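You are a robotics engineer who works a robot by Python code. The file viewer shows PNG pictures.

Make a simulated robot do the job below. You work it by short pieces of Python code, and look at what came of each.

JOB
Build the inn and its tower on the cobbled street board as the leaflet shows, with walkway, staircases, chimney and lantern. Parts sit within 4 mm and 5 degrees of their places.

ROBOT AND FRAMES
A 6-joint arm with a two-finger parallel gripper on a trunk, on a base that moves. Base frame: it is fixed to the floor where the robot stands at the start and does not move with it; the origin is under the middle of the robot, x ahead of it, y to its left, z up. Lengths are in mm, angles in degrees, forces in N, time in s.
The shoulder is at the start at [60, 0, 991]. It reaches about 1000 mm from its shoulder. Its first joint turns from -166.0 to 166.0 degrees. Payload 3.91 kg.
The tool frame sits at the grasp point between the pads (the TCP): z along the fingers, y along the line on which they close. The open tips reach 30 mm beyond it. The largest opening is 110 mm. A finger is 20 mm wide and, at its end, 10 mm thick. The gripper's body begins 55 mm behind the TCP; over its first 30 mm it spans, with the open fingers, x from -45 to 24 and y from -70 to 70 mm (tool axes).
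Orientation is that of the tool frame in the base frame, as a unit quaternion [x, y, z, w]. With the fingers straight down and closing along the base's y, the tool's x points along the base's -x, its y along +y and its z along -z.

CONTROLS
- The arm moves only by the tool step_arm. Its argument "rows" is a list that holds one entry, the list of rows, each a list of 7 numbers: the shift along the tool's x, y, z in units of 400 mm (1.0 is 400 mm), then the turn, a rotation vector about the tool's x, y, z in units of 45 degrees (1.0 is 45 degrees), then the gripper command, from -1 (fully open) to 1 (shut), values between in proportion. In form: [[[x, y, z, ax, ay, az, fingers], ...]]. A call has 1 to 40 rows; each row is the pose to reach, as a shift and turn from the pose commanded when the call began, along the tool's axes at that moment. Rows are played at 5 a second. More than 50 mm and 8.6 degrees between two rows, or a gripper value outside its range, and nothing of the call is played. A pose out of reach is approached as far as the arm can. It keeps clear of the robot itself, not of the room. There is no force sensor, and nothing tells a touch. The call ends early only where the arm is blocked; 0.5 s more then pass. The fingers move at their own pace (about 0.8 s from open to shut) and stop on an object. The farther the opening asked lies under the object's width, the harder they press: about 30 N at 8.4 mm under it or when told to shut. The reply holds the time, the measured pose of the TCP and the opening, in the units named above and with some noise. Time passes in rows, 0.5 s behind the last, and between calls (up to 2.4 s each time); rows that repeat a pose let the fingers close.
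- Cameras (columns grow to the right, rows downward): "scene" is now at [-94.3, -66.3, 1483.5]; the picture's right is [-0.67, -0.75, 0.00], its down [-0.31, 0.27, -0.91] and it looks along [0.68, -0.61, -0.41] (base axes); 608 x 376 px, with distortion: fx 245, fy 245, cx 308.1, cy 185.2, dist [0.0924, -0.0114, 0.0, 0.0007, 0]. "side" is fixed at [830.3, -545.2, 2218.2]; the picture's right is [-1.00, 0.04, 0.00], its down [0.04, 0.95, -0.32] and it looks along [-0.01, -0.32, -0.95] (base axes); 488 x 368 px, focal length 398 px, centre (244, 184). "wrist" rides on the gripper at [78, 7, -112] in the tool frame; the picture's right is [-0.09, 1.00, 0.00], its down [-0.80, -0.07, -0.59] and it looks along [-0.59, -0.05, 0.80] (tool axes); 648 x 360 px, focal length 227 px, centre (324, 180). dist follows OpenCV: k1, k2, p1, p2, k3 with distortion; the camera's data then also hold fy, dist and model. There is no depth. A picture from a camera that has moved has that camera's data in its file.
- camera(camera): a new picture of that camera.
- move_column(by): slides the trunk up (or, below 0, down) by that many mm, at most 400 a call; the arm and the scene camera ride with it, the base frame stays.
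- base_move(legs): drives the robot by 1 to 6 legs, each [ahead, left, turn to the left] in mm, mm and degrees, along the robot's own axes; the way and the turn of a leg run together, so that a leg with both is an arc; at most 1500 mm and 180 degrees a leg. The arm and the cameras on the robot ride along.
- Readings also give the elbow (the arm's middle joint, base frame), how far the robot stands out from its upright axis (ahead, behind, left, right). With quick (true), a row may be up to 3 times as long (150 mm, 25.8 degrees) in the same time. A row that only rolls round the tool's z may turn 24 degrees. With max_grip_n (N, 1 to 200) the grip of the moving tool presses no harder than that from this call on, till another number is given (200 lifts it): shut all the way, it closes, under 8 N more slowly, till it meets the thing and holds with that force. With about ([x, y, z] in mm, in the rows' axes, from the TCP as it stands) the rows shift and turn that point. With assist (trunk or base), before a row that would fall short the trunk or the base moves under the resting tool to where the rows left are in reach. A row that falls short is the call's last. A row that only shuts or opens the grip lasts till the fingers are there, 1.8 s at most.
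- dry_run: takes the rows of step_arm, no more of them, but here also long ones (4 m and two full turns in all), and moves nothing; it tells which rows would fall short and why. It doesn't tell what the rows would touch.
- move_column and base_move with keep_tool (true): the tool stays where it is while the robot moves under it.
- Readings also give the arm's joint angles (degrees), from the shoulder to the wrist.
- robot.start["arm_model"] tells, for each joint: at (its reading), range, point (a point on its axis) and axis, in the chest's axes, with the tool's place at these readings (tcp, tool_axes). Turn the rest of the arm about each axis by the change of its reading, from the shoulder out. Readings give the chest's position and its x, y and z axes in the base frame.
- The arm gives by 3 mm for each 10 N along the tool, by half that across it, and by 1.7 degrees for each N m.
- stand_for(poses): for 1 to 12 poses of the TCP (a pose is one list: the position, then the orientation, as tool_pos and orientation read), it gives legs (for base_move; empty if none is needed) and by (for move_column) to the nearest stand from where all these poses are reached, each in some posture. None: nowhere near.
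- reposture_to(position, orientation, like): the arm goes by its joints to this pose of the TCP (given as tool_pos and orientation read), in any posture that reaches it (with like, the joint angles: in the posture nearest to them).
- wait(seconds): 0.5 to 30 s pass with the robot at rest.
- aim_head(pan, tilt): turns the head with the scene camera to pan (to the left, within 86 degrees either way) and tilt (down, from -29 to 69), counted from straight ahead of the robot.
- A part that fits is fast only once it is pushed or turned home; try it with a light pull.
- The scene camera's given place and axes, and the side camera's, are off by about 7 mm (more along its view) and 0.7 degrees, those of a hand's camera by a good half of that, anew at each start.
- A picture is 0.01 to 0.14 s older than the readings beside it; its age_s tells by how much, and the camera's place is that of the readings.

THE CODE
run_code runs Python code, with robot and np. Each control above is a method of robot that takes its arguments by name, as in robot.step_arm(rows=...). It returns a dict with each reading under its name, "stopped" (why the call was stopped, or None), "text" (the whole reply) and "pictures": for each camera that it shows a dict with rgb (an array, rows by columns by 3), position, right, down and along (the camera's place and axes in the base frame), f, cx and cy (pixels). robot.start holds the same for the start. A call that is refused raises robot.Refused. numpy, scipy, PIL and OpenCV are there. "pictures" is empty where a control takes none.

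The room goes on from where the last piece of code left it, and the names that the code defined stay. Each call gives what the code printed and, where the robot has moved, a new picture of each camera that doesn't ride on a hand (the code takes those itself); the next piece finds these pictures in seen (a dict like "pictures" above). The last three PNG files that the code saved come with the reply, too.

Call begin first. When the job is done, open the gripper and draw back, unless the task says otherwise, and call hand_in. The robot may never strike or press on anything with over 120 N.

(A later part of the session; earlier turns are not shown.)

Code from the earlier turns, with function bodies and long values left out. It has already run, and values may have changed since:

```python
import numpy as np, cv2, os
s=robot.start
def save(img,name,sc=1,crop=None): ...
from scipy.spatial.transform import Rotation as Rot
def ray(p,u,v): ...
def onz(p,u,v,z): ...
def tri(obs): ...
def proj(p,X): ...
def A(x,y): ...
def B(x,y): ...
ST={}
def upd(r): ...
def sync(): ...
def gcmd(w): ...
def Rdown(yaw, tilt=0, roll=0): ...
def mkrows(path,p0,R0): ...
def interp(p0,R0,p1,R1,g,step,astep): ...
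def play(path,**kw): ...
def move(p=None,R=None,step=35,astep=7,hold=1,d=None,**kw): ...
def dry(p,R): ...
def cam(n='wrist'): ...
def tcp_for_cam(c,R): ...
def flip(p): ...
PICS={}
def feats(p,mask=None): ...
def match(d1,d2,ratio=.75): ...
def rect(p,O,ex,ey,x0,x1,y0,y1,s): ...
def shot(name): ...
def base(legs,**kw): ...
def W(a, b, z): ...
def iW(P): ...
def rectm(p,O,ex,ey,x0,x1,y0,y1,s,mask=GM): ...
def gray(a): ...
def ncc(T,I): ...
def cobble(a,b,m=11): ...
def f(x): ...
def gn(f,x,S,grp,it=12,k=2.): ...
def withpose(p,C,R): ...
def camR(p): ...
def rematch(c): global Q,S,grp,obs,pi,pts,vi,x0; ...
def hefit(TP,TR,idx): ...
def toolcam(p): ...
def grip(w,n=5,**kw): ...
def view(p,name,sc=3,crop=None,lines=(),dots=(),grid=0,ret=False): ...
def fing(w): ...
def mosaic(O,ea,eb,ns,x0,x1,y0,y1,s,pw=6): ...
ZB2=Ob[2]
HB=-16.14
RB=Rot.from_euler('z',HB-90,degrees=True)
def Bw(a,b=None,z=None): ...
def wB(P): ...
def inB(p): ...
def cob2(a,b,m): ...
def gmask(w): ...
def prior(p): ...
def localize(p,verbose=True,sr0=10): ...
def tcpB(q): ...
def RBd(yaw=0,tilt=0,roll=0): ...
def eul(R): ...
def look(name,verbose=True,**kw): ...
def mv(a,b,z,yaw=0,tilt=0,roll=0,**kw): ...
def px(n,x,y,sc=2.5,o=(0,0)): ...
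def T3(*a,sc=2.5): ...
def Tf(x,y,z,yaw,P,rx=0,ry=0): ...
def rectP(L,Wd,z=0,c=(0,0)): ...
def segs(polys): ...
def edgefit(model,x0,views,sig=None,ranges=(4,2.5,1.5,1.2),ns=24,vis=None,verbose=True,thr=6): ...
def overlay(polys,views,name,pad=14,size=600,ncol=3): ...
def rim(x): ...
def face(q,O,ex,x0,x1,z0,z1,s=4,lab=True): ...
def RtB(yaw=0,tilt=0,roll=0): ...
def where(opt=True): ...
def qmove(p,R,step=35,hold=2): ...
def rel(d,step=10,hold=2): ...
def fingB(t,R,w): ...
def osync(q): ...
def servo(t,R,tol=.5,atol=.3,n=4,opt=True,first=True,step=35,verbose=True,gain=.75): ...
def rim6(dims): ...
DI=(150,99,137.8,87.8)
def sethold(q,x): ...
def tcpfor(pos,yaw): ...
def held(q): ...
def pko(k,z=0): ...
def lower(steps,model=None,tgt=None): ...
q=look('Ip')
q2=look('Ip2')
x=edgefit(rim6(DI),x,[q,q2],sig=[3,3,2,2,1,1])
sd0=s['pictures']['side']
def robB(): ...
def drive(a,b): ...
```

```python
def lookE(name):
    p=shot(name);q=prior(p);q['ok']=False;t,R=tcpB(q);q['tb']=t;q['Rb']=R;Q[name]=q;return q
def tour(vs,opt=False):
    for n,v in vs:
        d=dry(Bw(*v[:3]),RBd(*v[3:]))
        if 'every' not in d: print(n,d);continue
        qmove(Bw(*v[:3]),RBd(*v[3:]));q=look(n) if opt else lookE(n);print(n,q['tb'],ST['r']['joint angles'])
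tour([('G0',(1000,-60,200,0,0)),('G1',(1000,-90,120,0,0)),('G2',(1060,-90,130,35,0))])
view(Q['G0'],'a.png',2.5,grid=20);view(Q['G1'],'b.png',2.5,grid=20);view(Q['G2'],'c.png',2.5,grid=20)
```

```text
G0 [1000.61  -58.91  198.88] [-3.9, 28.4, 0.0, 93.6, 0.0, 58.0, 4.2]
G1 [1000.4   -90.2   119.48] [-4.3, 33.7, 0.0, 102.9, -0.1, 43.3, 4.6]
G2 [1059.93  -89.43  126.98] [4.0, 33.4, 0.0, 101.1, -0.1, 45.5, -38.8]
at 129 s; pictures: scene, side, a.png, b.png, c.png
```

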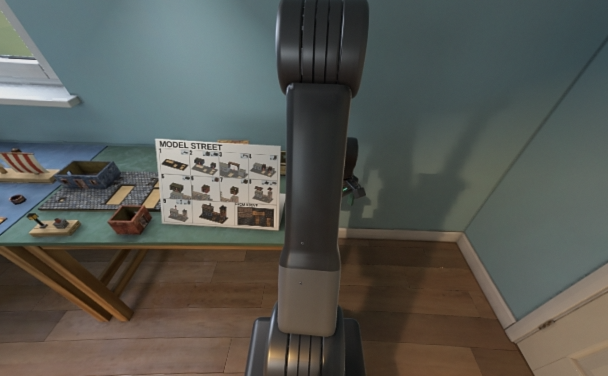

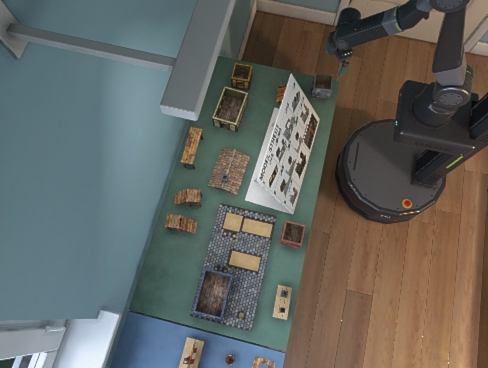

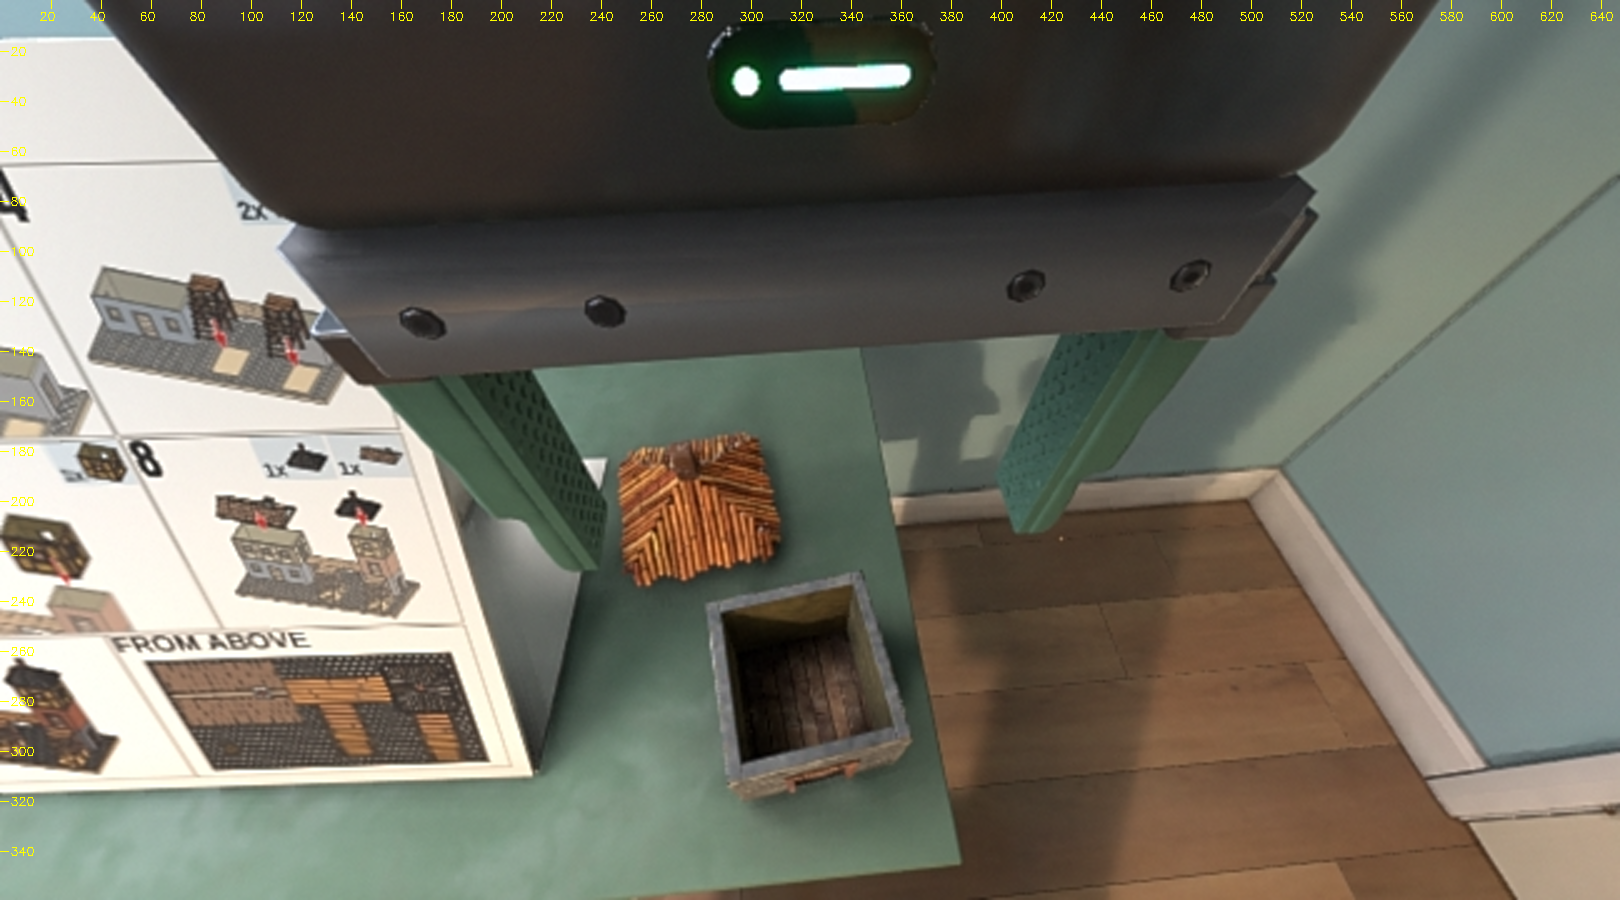

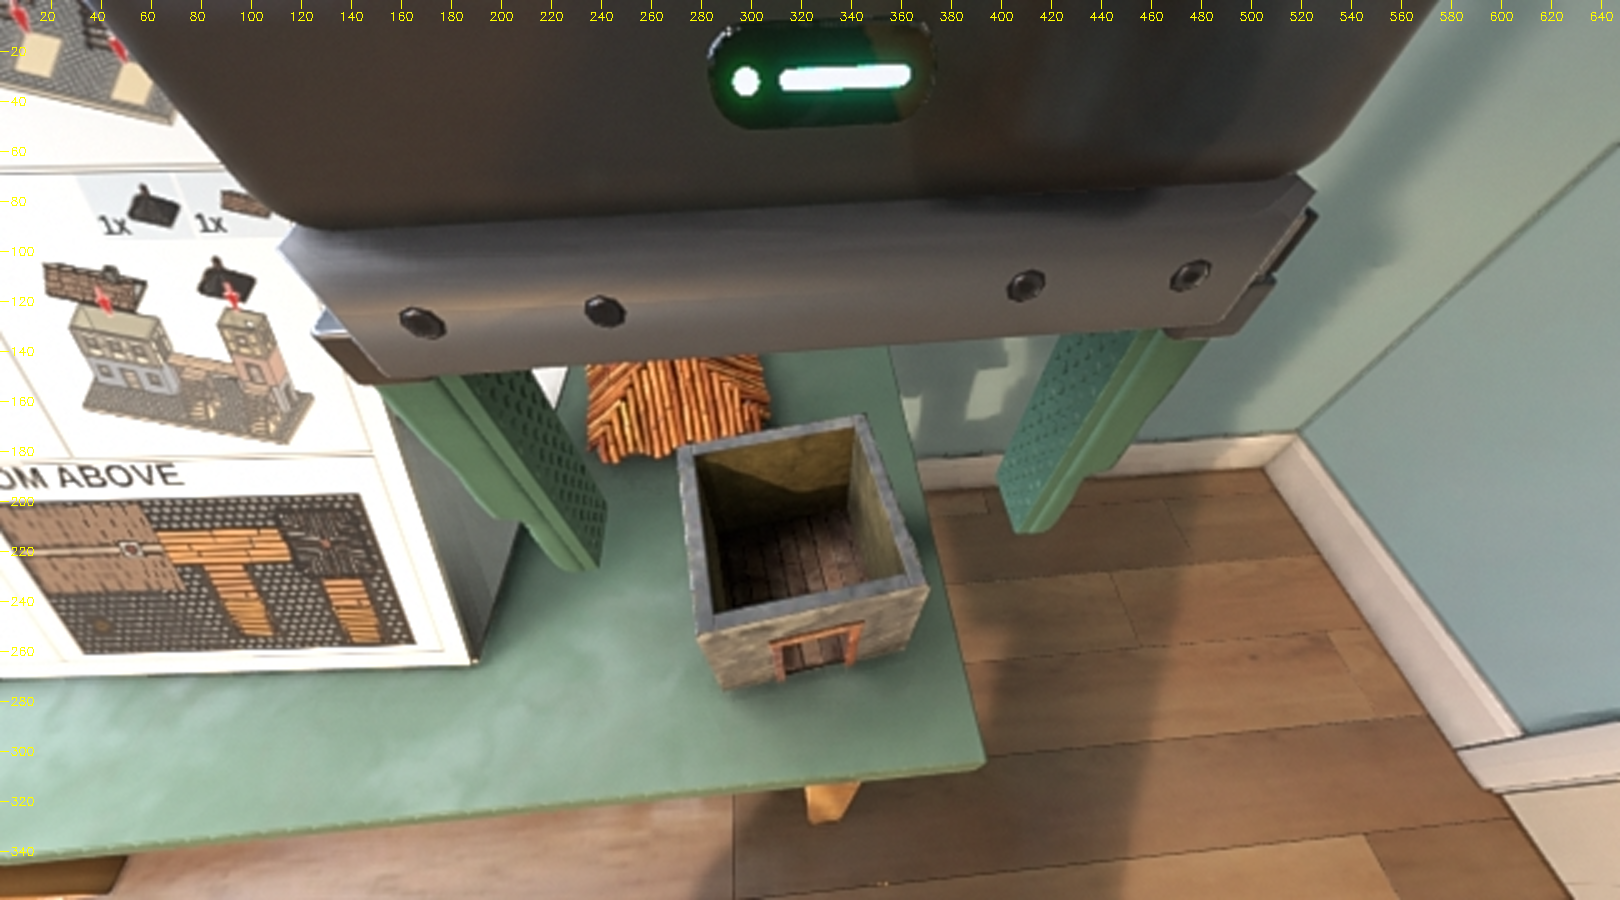

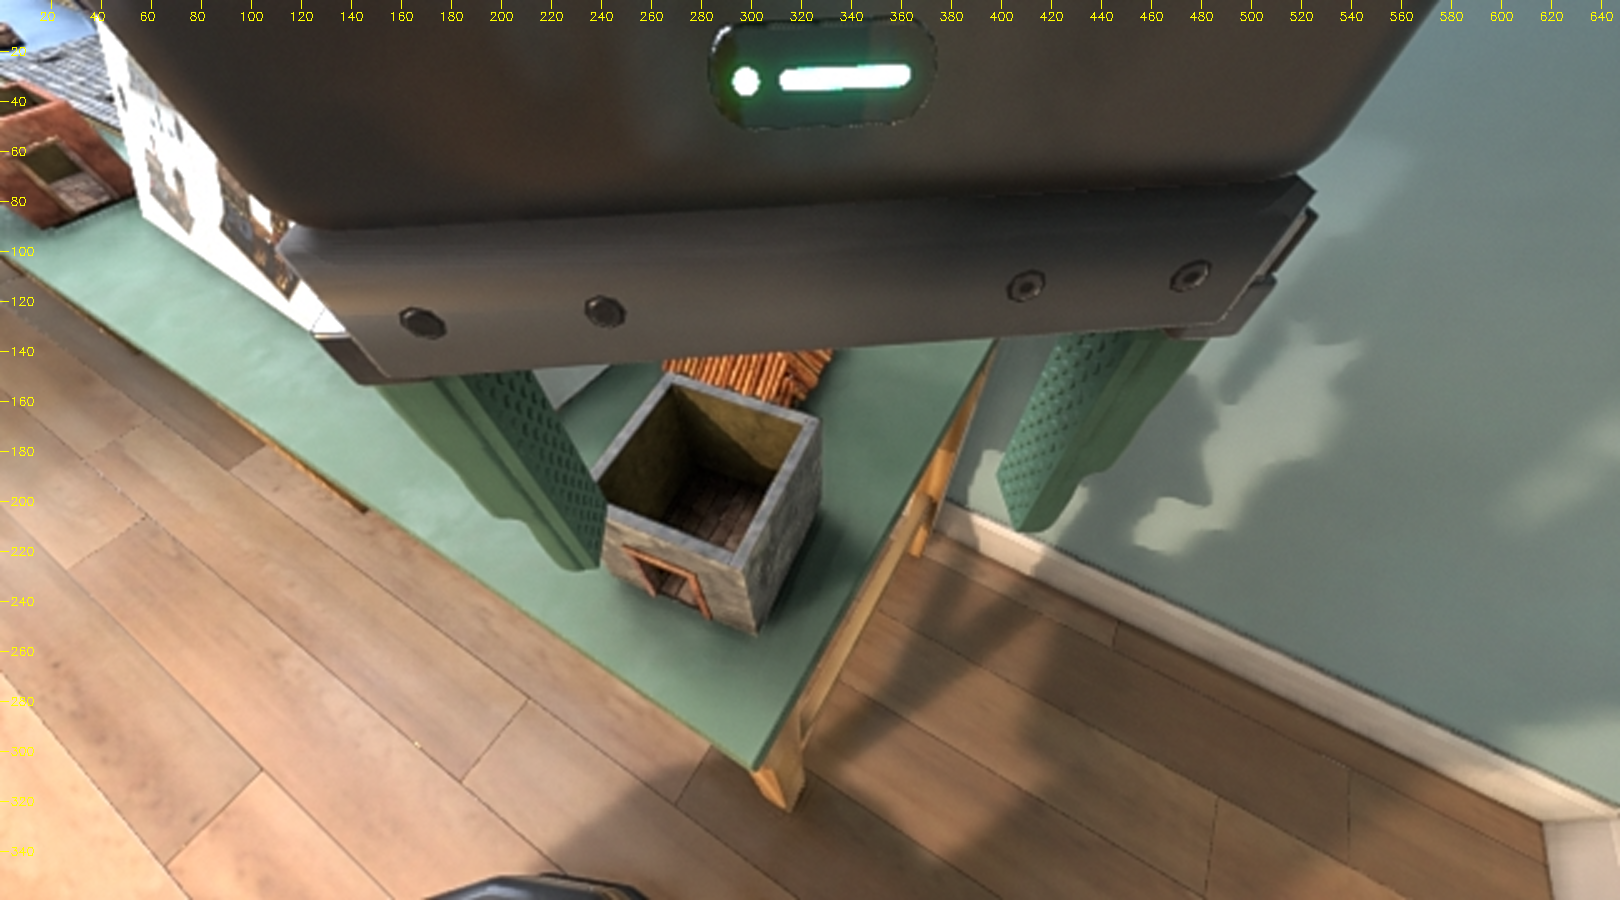

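```python
def rectinit(n,corn,z):
    P=np.array([onz(*px(n,*c_),z) for c_ in corn])  # order: NL,NR,FR,FL in the part's own sense
    ex=(P[1]-P[0]+P[2]-P[3])/2;ey=(P[3]-P[0]+P[2]-P[1])/2
    return [*P.mean(0),np.degrees(np.arctan2(ex[1],ex[0])),np.linalg.norm(ex),np.linalg.norm(ey)]
i0=rectinit('G1',[(697,631),(929,589),(865,413),(677,447)],56);print(i0)
vs=[Q[n] for n in('G0','G1','G2')]
xg=edgefit(rim,i0+[i0[4]-12,i0[5]-12],vs);overlay(rim(xg),vs,'a.png',size=500)
print('leaflet BR',onz(*px('G0',535,776),-14),onz(*px('G1',472,665),-14))
T3(('G0',683,452),('L0_-110',0,0)) if 0 else None
```

```text
[np.float64(996.5756752137177), np.float64(-66.36864585498603), np.float64(56.0), np.float64(6.411533500224555), np.float64(74.25770389623821), np.float64(73.95781007841249)]
fit [996.29 -65.6   54.8    7.36  73.56  74.15  63.19  63.38] n [187, 183, 156] med px 0.19
G0 origin [268 213] scale 4.0
G1 origin [256 151] scale 3.5
G2 origin [211 133] scale 3.5
leaflet BR [860.26 -87.21 -14.  ] [858.98 -87.   -14.  ]
at 129 s; pictures: a.png
```

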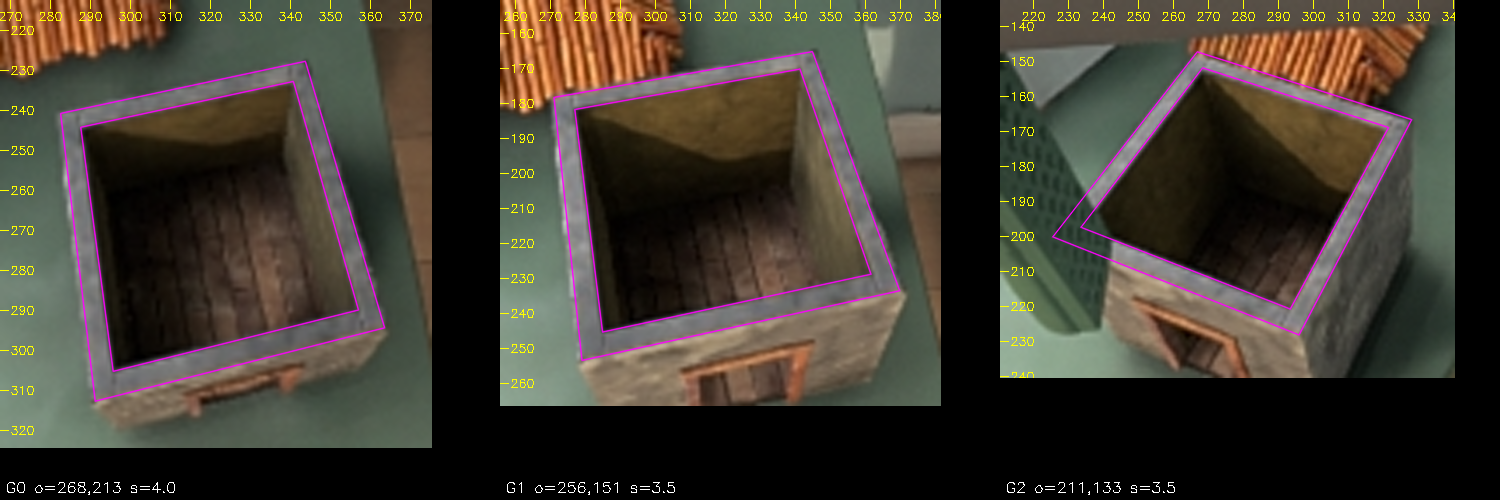

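```python
DT=(74.4,74.4,63,63)
R=RtB(-90+xg[3])
sync();qmove(Bw(xg[0],xg[1],140),RB*R);grip(96,4)
q=servo([xg[0],xg[1],100],R,opt=False,tol=1,n=2)
x=edgefit(rim6(DT),[*xg[:4],0,0],[q],sig=[3,3,2,2,.2,.2]);view(q,'a.png',2.5,lines=rim6(DT)(x))
q=servo([x[0],x[1],56+15.5],RtB(-90+x[3]),opt=False,tol=1,n=2,step=10)
x=edgefit(rim6(DT),x,[q],sig=[3,3,2,2,.2,.2]);print(q['tb']);view(q,'b.png',2.5,lines=rim6(DT)(x))
```

```text
servo0 e [ 1.   -0.25  0.52] [-0.03  0.16 -0.1 ] enc
fit [996.61 -64.61  55.02   7.44   0.01   0.35] n [178] med px 0.19
  servo0 e [-1.51  1.9  -1.48] [-0.03  0.16 -0.03] enc
  servo2 e [ 0.11 -1.9   0.42] [0.06 0.1  0.06] enc
fit [996.83 -65.61  54.68   7.32  -0.01   0.31] n [180] med px 0.2
[996.5  -62.7   71.08]
at 139 s; pictures: scene, side, a.png, b.png
```

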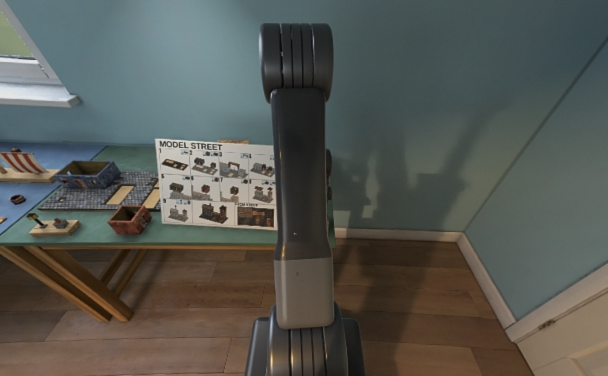

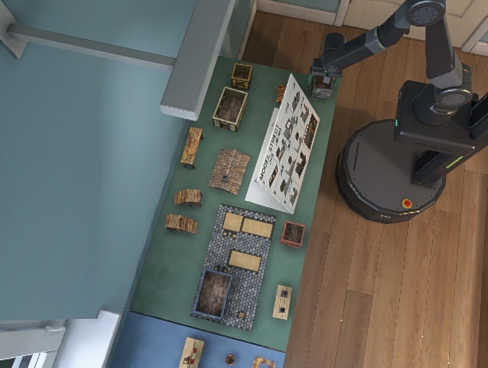

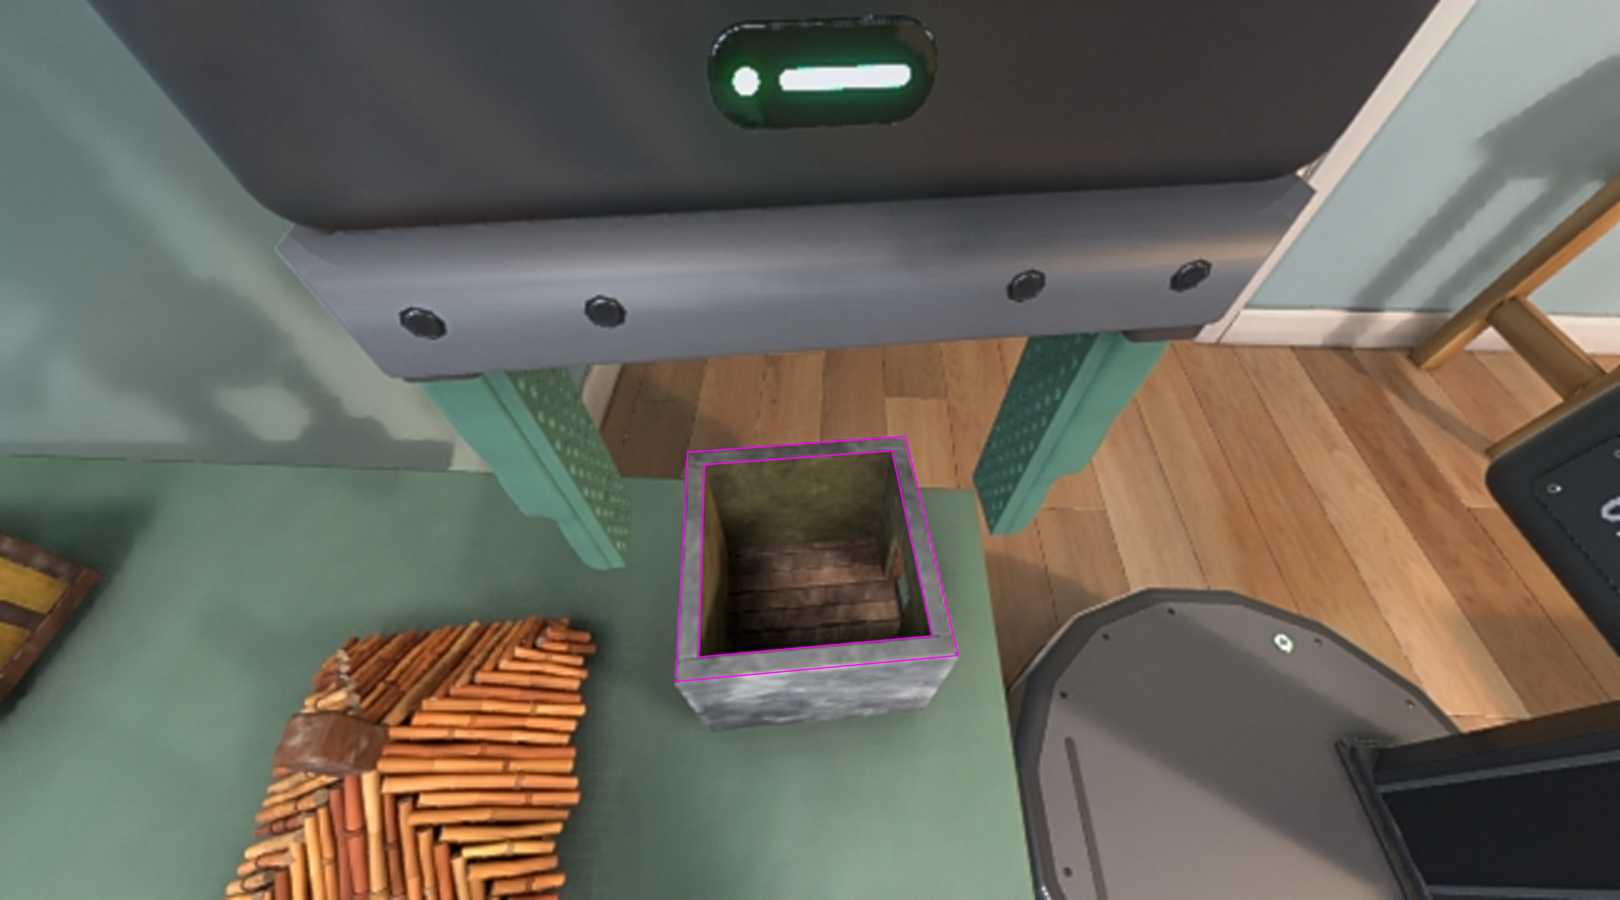

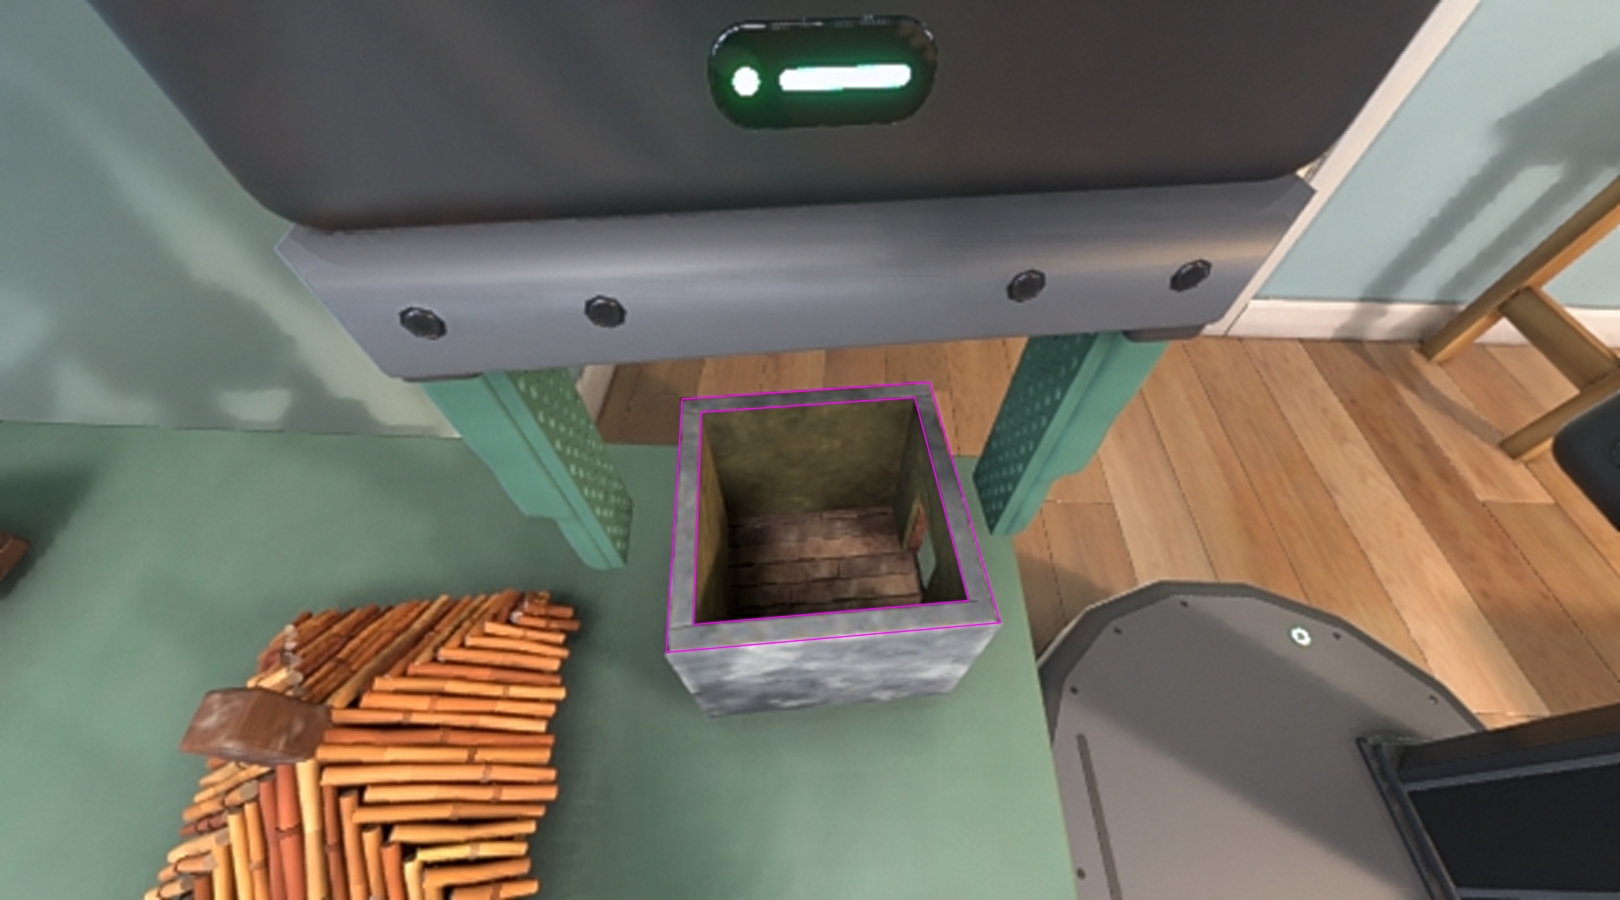

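```python
rel([0,-2.3,-1])
r=grip(0,7,max_grip_n=20);print(r['gripper_width'])
q=where(False);x=edgefit(rim6(DT),[q['tb'][0],q['tb'][1],55,x[3],0,0],[q],sig=[3,3,2,2,1,1]);sethold(q,x)
rel([0,0,50],step=12);q=where(False);x=edgefit(rim6(DT),held(q),[q],sig=[3,3,2,2,1,1]);sethold(q,x);print(ST['w'])
view(q,'a.png',2.5,lines=rim6(DT)(x))
sync();qmove(Bw(990,-60,365),RBd(0),step=30)
drive(270,-420)
```

```text
74.1
fit [997.85 -66.03  56.13   7.43  -0.07   0.32] n [148] med px 0.18
hold [ 0.61  0.13 15.75] [-179.74   -0.18 -179.89]
fit [997.6  -66.21 105.14   7.41  -0.03   0.41] n [146] med px 0.19
hold [ 0.6   0.13 15.74] [-179.7    -0.27 -179.87]
74.1
base [327.3, -653.6, -16.3] None [806.2, -816.8, 1121.1]
robot in board frame [ 287.14 -422.79   -0.16] tcp [310.78  82.6  364.88]
at 152 s; pictures: scene, side, a.png
```

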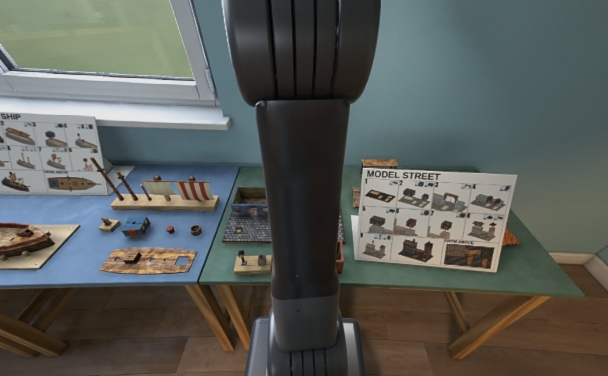

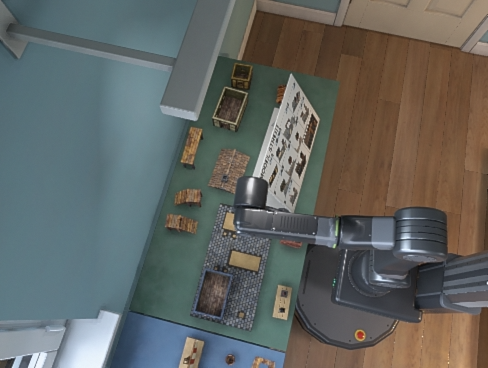

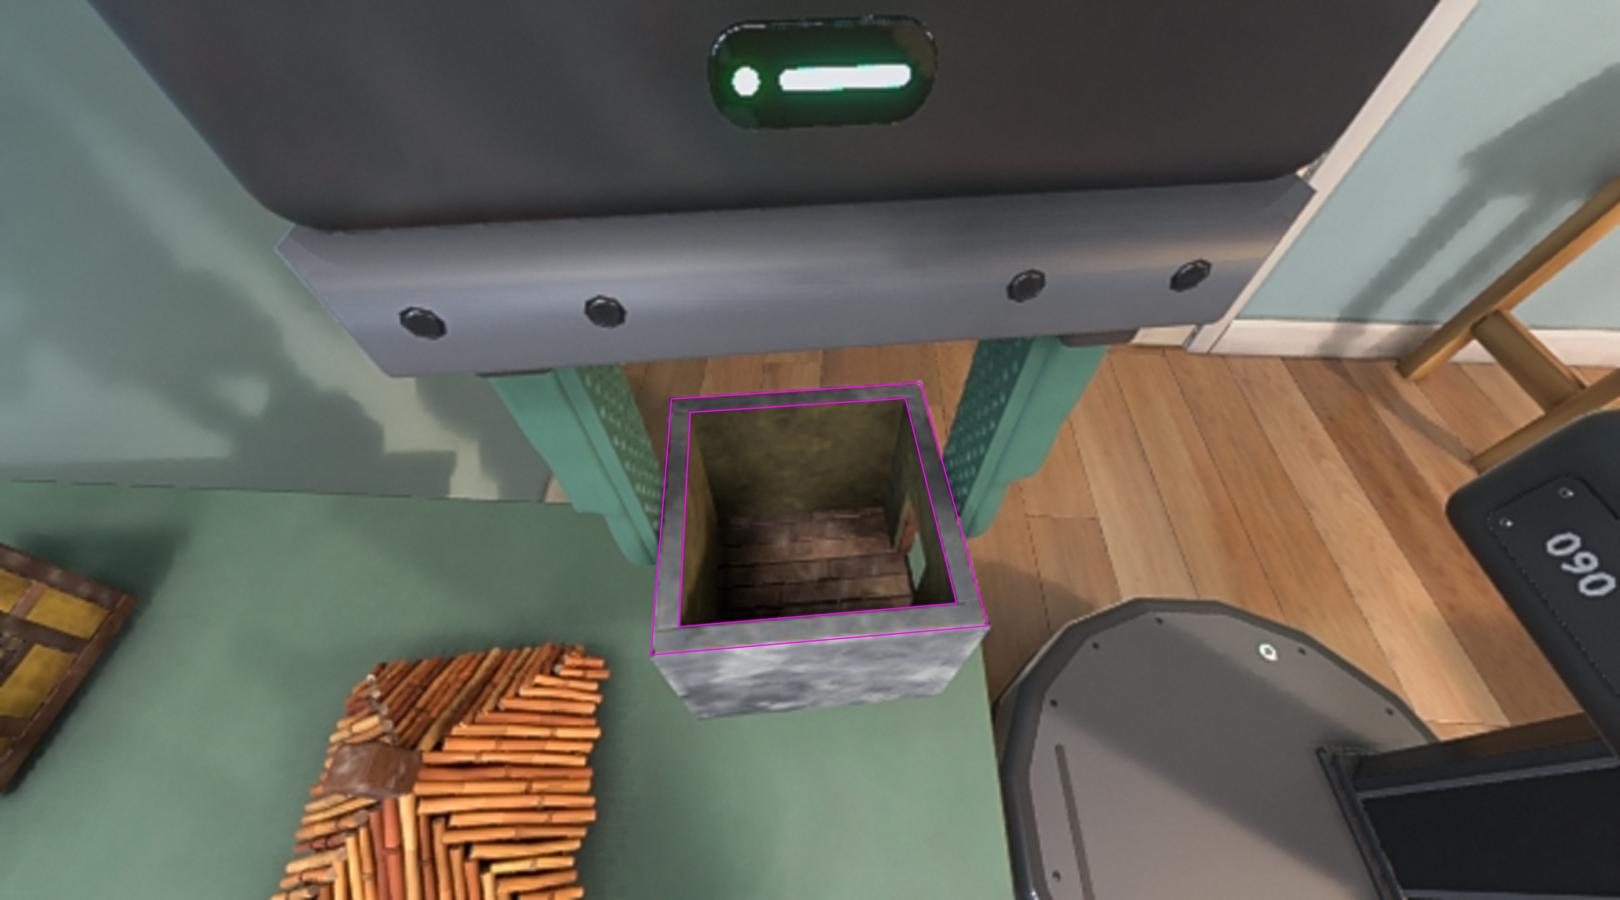

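```python
tc=toolcam(PICS['F110'])
for u,v in [(250,200),(90,5),(1305,170),(1440,5),(275,248),(1316,188)]:
    o,d=ray(tc,u/2.5,v/2.5);print(o+d*(24-o[0])/d[0])
t,R=tcpfor([335,165,200],90);print(eul(R));qmove(Bw(t),RB*R,step=25)
q=look('T0');osync(q)
t,R=tcpfor([358.5,154.6,95],90);qmove(Bw(t),RB*R,step=15)
q=servo(*tcpfor([358.5,154.6,73.5],90),step=10,n=6,tol=.45,atol=.3)
x=edgefit(rim6(DT),held(q),[q],sig=[3,3,2,2,1,1]);print(held(q))
view(q,'a.png',2.5,lines=rim6(DT)(x)+[(pko('tower'),(255,255,0))])
```

```text
[ 24.    52.74 -81.42]
[ 24.    52.44 -96.09]
[ 24.   -50.91 -78.91]
[ 24.   -52.6  -92.93]
[ 24.    54.15 -76.48]
[ 24.   -53.68 -76.81]
[ 0.13  0.27 -0.3 ]
  loc n 219 px 0.038 shift [ 0.74  1.31 -0.77  0.01  0.15 -0.05]
T0 tcp [335.43 167.53 213.91] [-0.24  0.38 -0.03] w 74.1
  servo0 e [-0.34  2.6  -2.08] [-0.01  0.2  -0.15] opt
  servo4 e [-0.25  0.07  0.27] [ 0.11  0.2  -0.17] opt
fit [358.78 154.45  73.51  90.23  -0.33   0.1 ] n [136] med px 0.11
[358.81 154.5   73.23  90.17  -0.2    0.11]
at 160 s; pictures: scene, side, a.png
```

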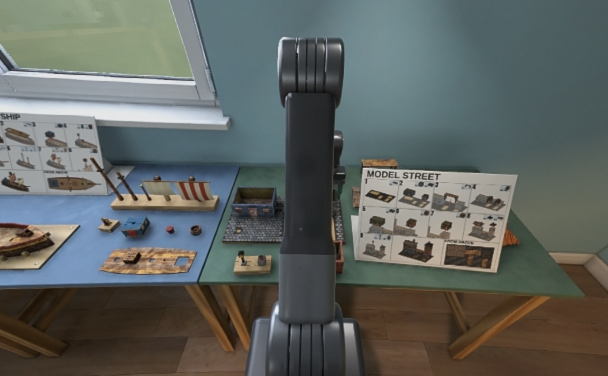

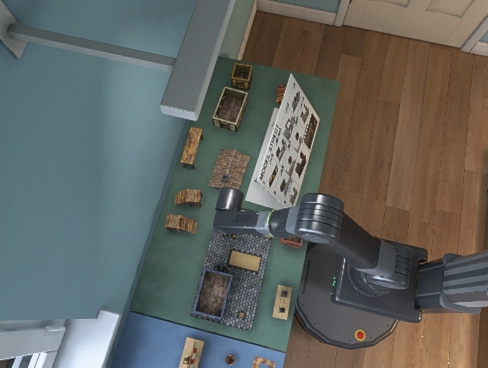

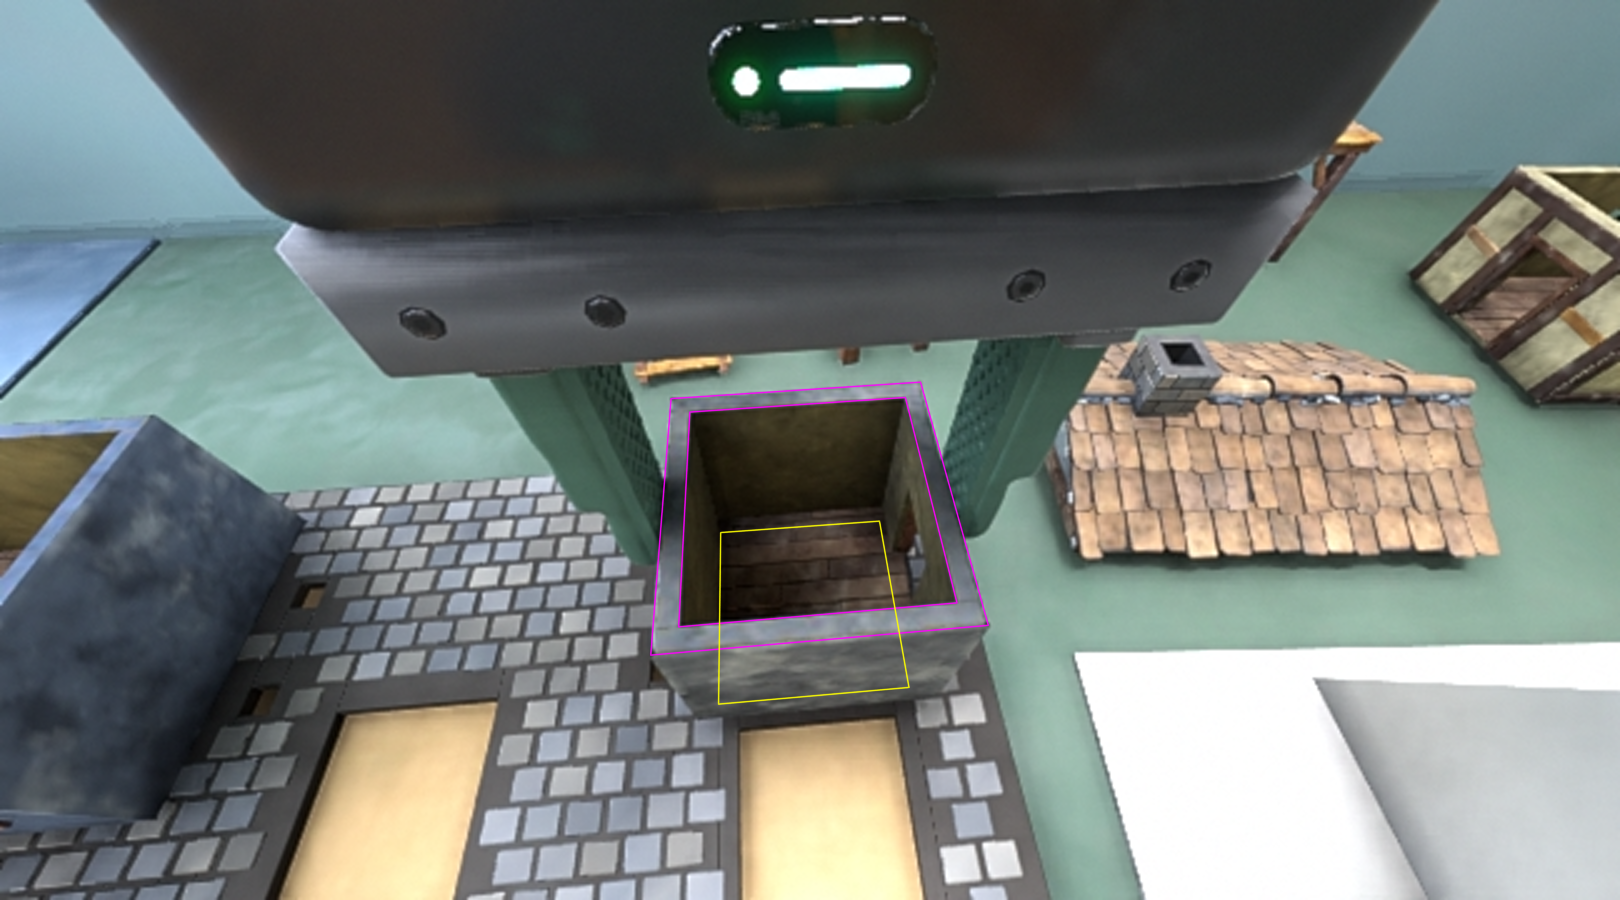

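```python
q=lower([4.5,2,1.5,1],rim6(DT))
```

```text
cmd z 84.48 tcp [358.93 154.5   84.96] held [358.94 153.95  69.22  90.16  -0.19   0.08] fit [358.9  153.92  69.49  90.21  -0.39   0.02]
cmd z 82.48 tcp [359.15 154.76  82.78] held [359.13 154.24  67.04  89.74  -0.1   -0.02] fit [359.1  154.22  67.28  89.81  -0.26  -0.07]
cmd z 80.98 tcp [359.15 155.59  81.59] held [359.14 155.05  65.84  89.63  -0.13   0.07] fit [359.11 155.02  66.1   89.74  -0.25   0.03]
cmd z 79.98 tcp [358.44 155.37  81.2 ] held [358.44 154.83  65.46  89.62  -0.15   0.06] fit [358.4  154.81  65.72  89.7   -0.33   0.04]
at 163 s; pictures: scene, side
```

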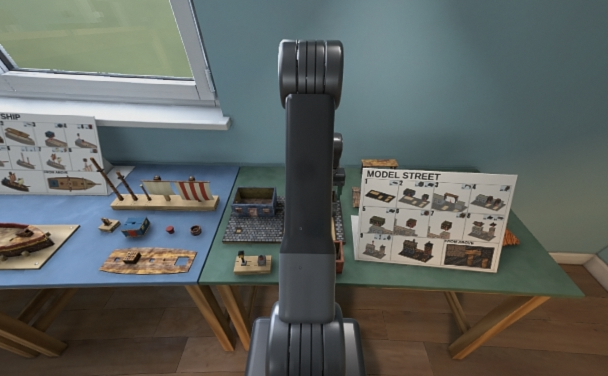

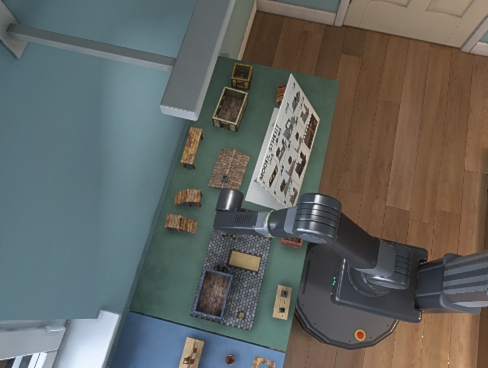

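```python
r=grip(96,6);rel([0,0,45],step=12)
q=look('Tp');x=edgefit(rim6(DT),[358.5,154.6,66,90,0,0],[q],sig=[3,3,2,2,1,1]);osync(q)
mv(300,190,170,-30,0);q2=look('Tp2');XT=edgefit(rim6(DT),x,[q,q2],sig=[3,3,2,2,1,1])
zf=-ZB2
print('skirting foot',onz(*px('G0',1000,519),zf),onz(*px('G0',1245,501),zf),onz(*px('G1',1000,487),zf))
T3(('G0',1281,467),('G1',1299,431));T3(('G0',1245,501),('G1',1266,468))
view(q2,'a.png',2.5,lines=rim6(DT)(XT),grid=20)
```

```text
loc n 248 px 0.045 shift [ 0.4   0.47 -0.39  0.15  0.16  0.03]
Tp tcp [358.38 155.11 125.88] [-0.27  0.22 -0.3 ] w 96.1
fit [358.65 154.82  65.37  89.48  -0.27   0.1 ] n [186] med px 0.16
  loc n 257 px 0.052 shift [ 1.05  0.27  0.05  0.04  0.08 -0.13]
Tp2 tcp [300.82 189.59 170.81] [-29.89  -0.07  -0.07] w 96.1
fit [358.69 154.94  65.23  89.65  -0.12   0.06] n [184, 170] med px 0.2
skirting foot [1448.33  425.48 -756.22] [1990.98  418.88 -756.22] [1436.02  425.55 -756.22]
[2008.44  433.31 -649.74] [0.3, 0.3]
[1927.57  379.02 -684.95] [4.1, 4.1]
at 167 s; pictures: scene, side, a.png
```

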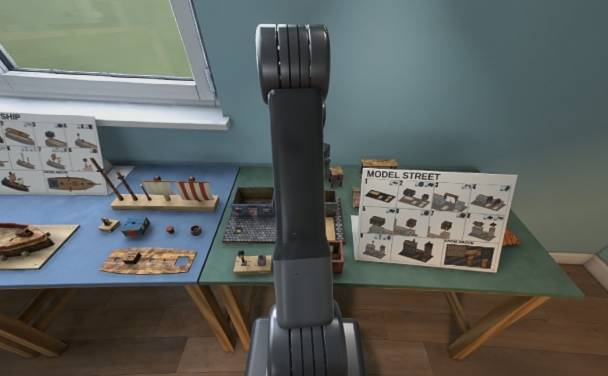

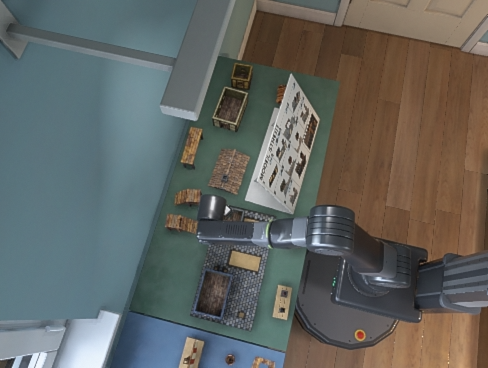

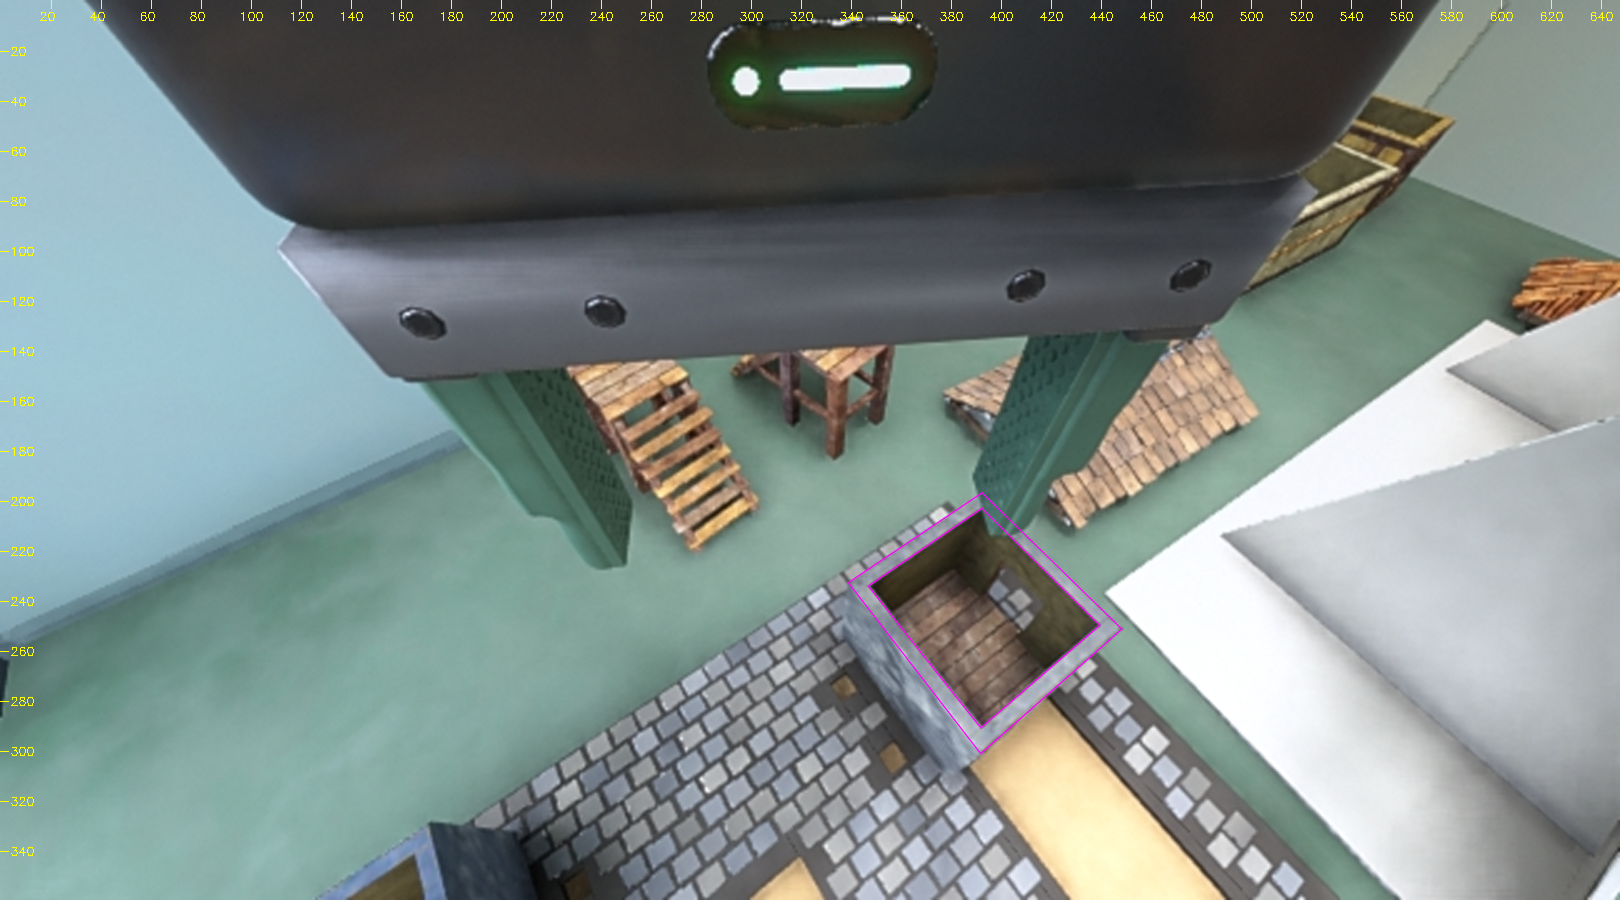

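```python
qmove(Bw(300,200,330),RBd(0));grip(110,3)
drive(480,-385)
qmove(Bw(560,290,320),RBd(0))
tour([('W0',(595,330,170,0,0)),('W1',(595,300,140,0,15)),('W2',(500,350,140,-50,0)),('W3',(680,345,170,45,0))])
view(Q['W0'],'a.png',2.5,grid=20);view(Q['W1'],'b.png',2.5,grid=20);view(Q['W2'],'c.png',2.5,grid=20)
```

```text
base [306.3, -853.3, -16.1] None [900.5, -1034.7, 1087.8]
robot in board frame [ 484.81 -387.45    0.04] tcp [493.88 233.76 331.58]
W0 [593.96 330.39 170.58] [4.0, 55.4, 0.0, 49.7, 0.0, 74.8, -4.0]
W1 [592.96 302.2  139.88] [4.5, 48.2, 0.0, 70.4, 1.8, 46.2, -5.6]
W2 [498.53 348.99 138.98] [-4.3, 58.7, 0.0, 48.9, 0.0, 72.4, 54.1]
W3 [681.28 346.29 167.98] [11.0, 60.4, 0.0, 40.1, 0.1, 79.5, -56.5]
at 183 s; pictures: scene, side, a.png, b.png, c.png
```

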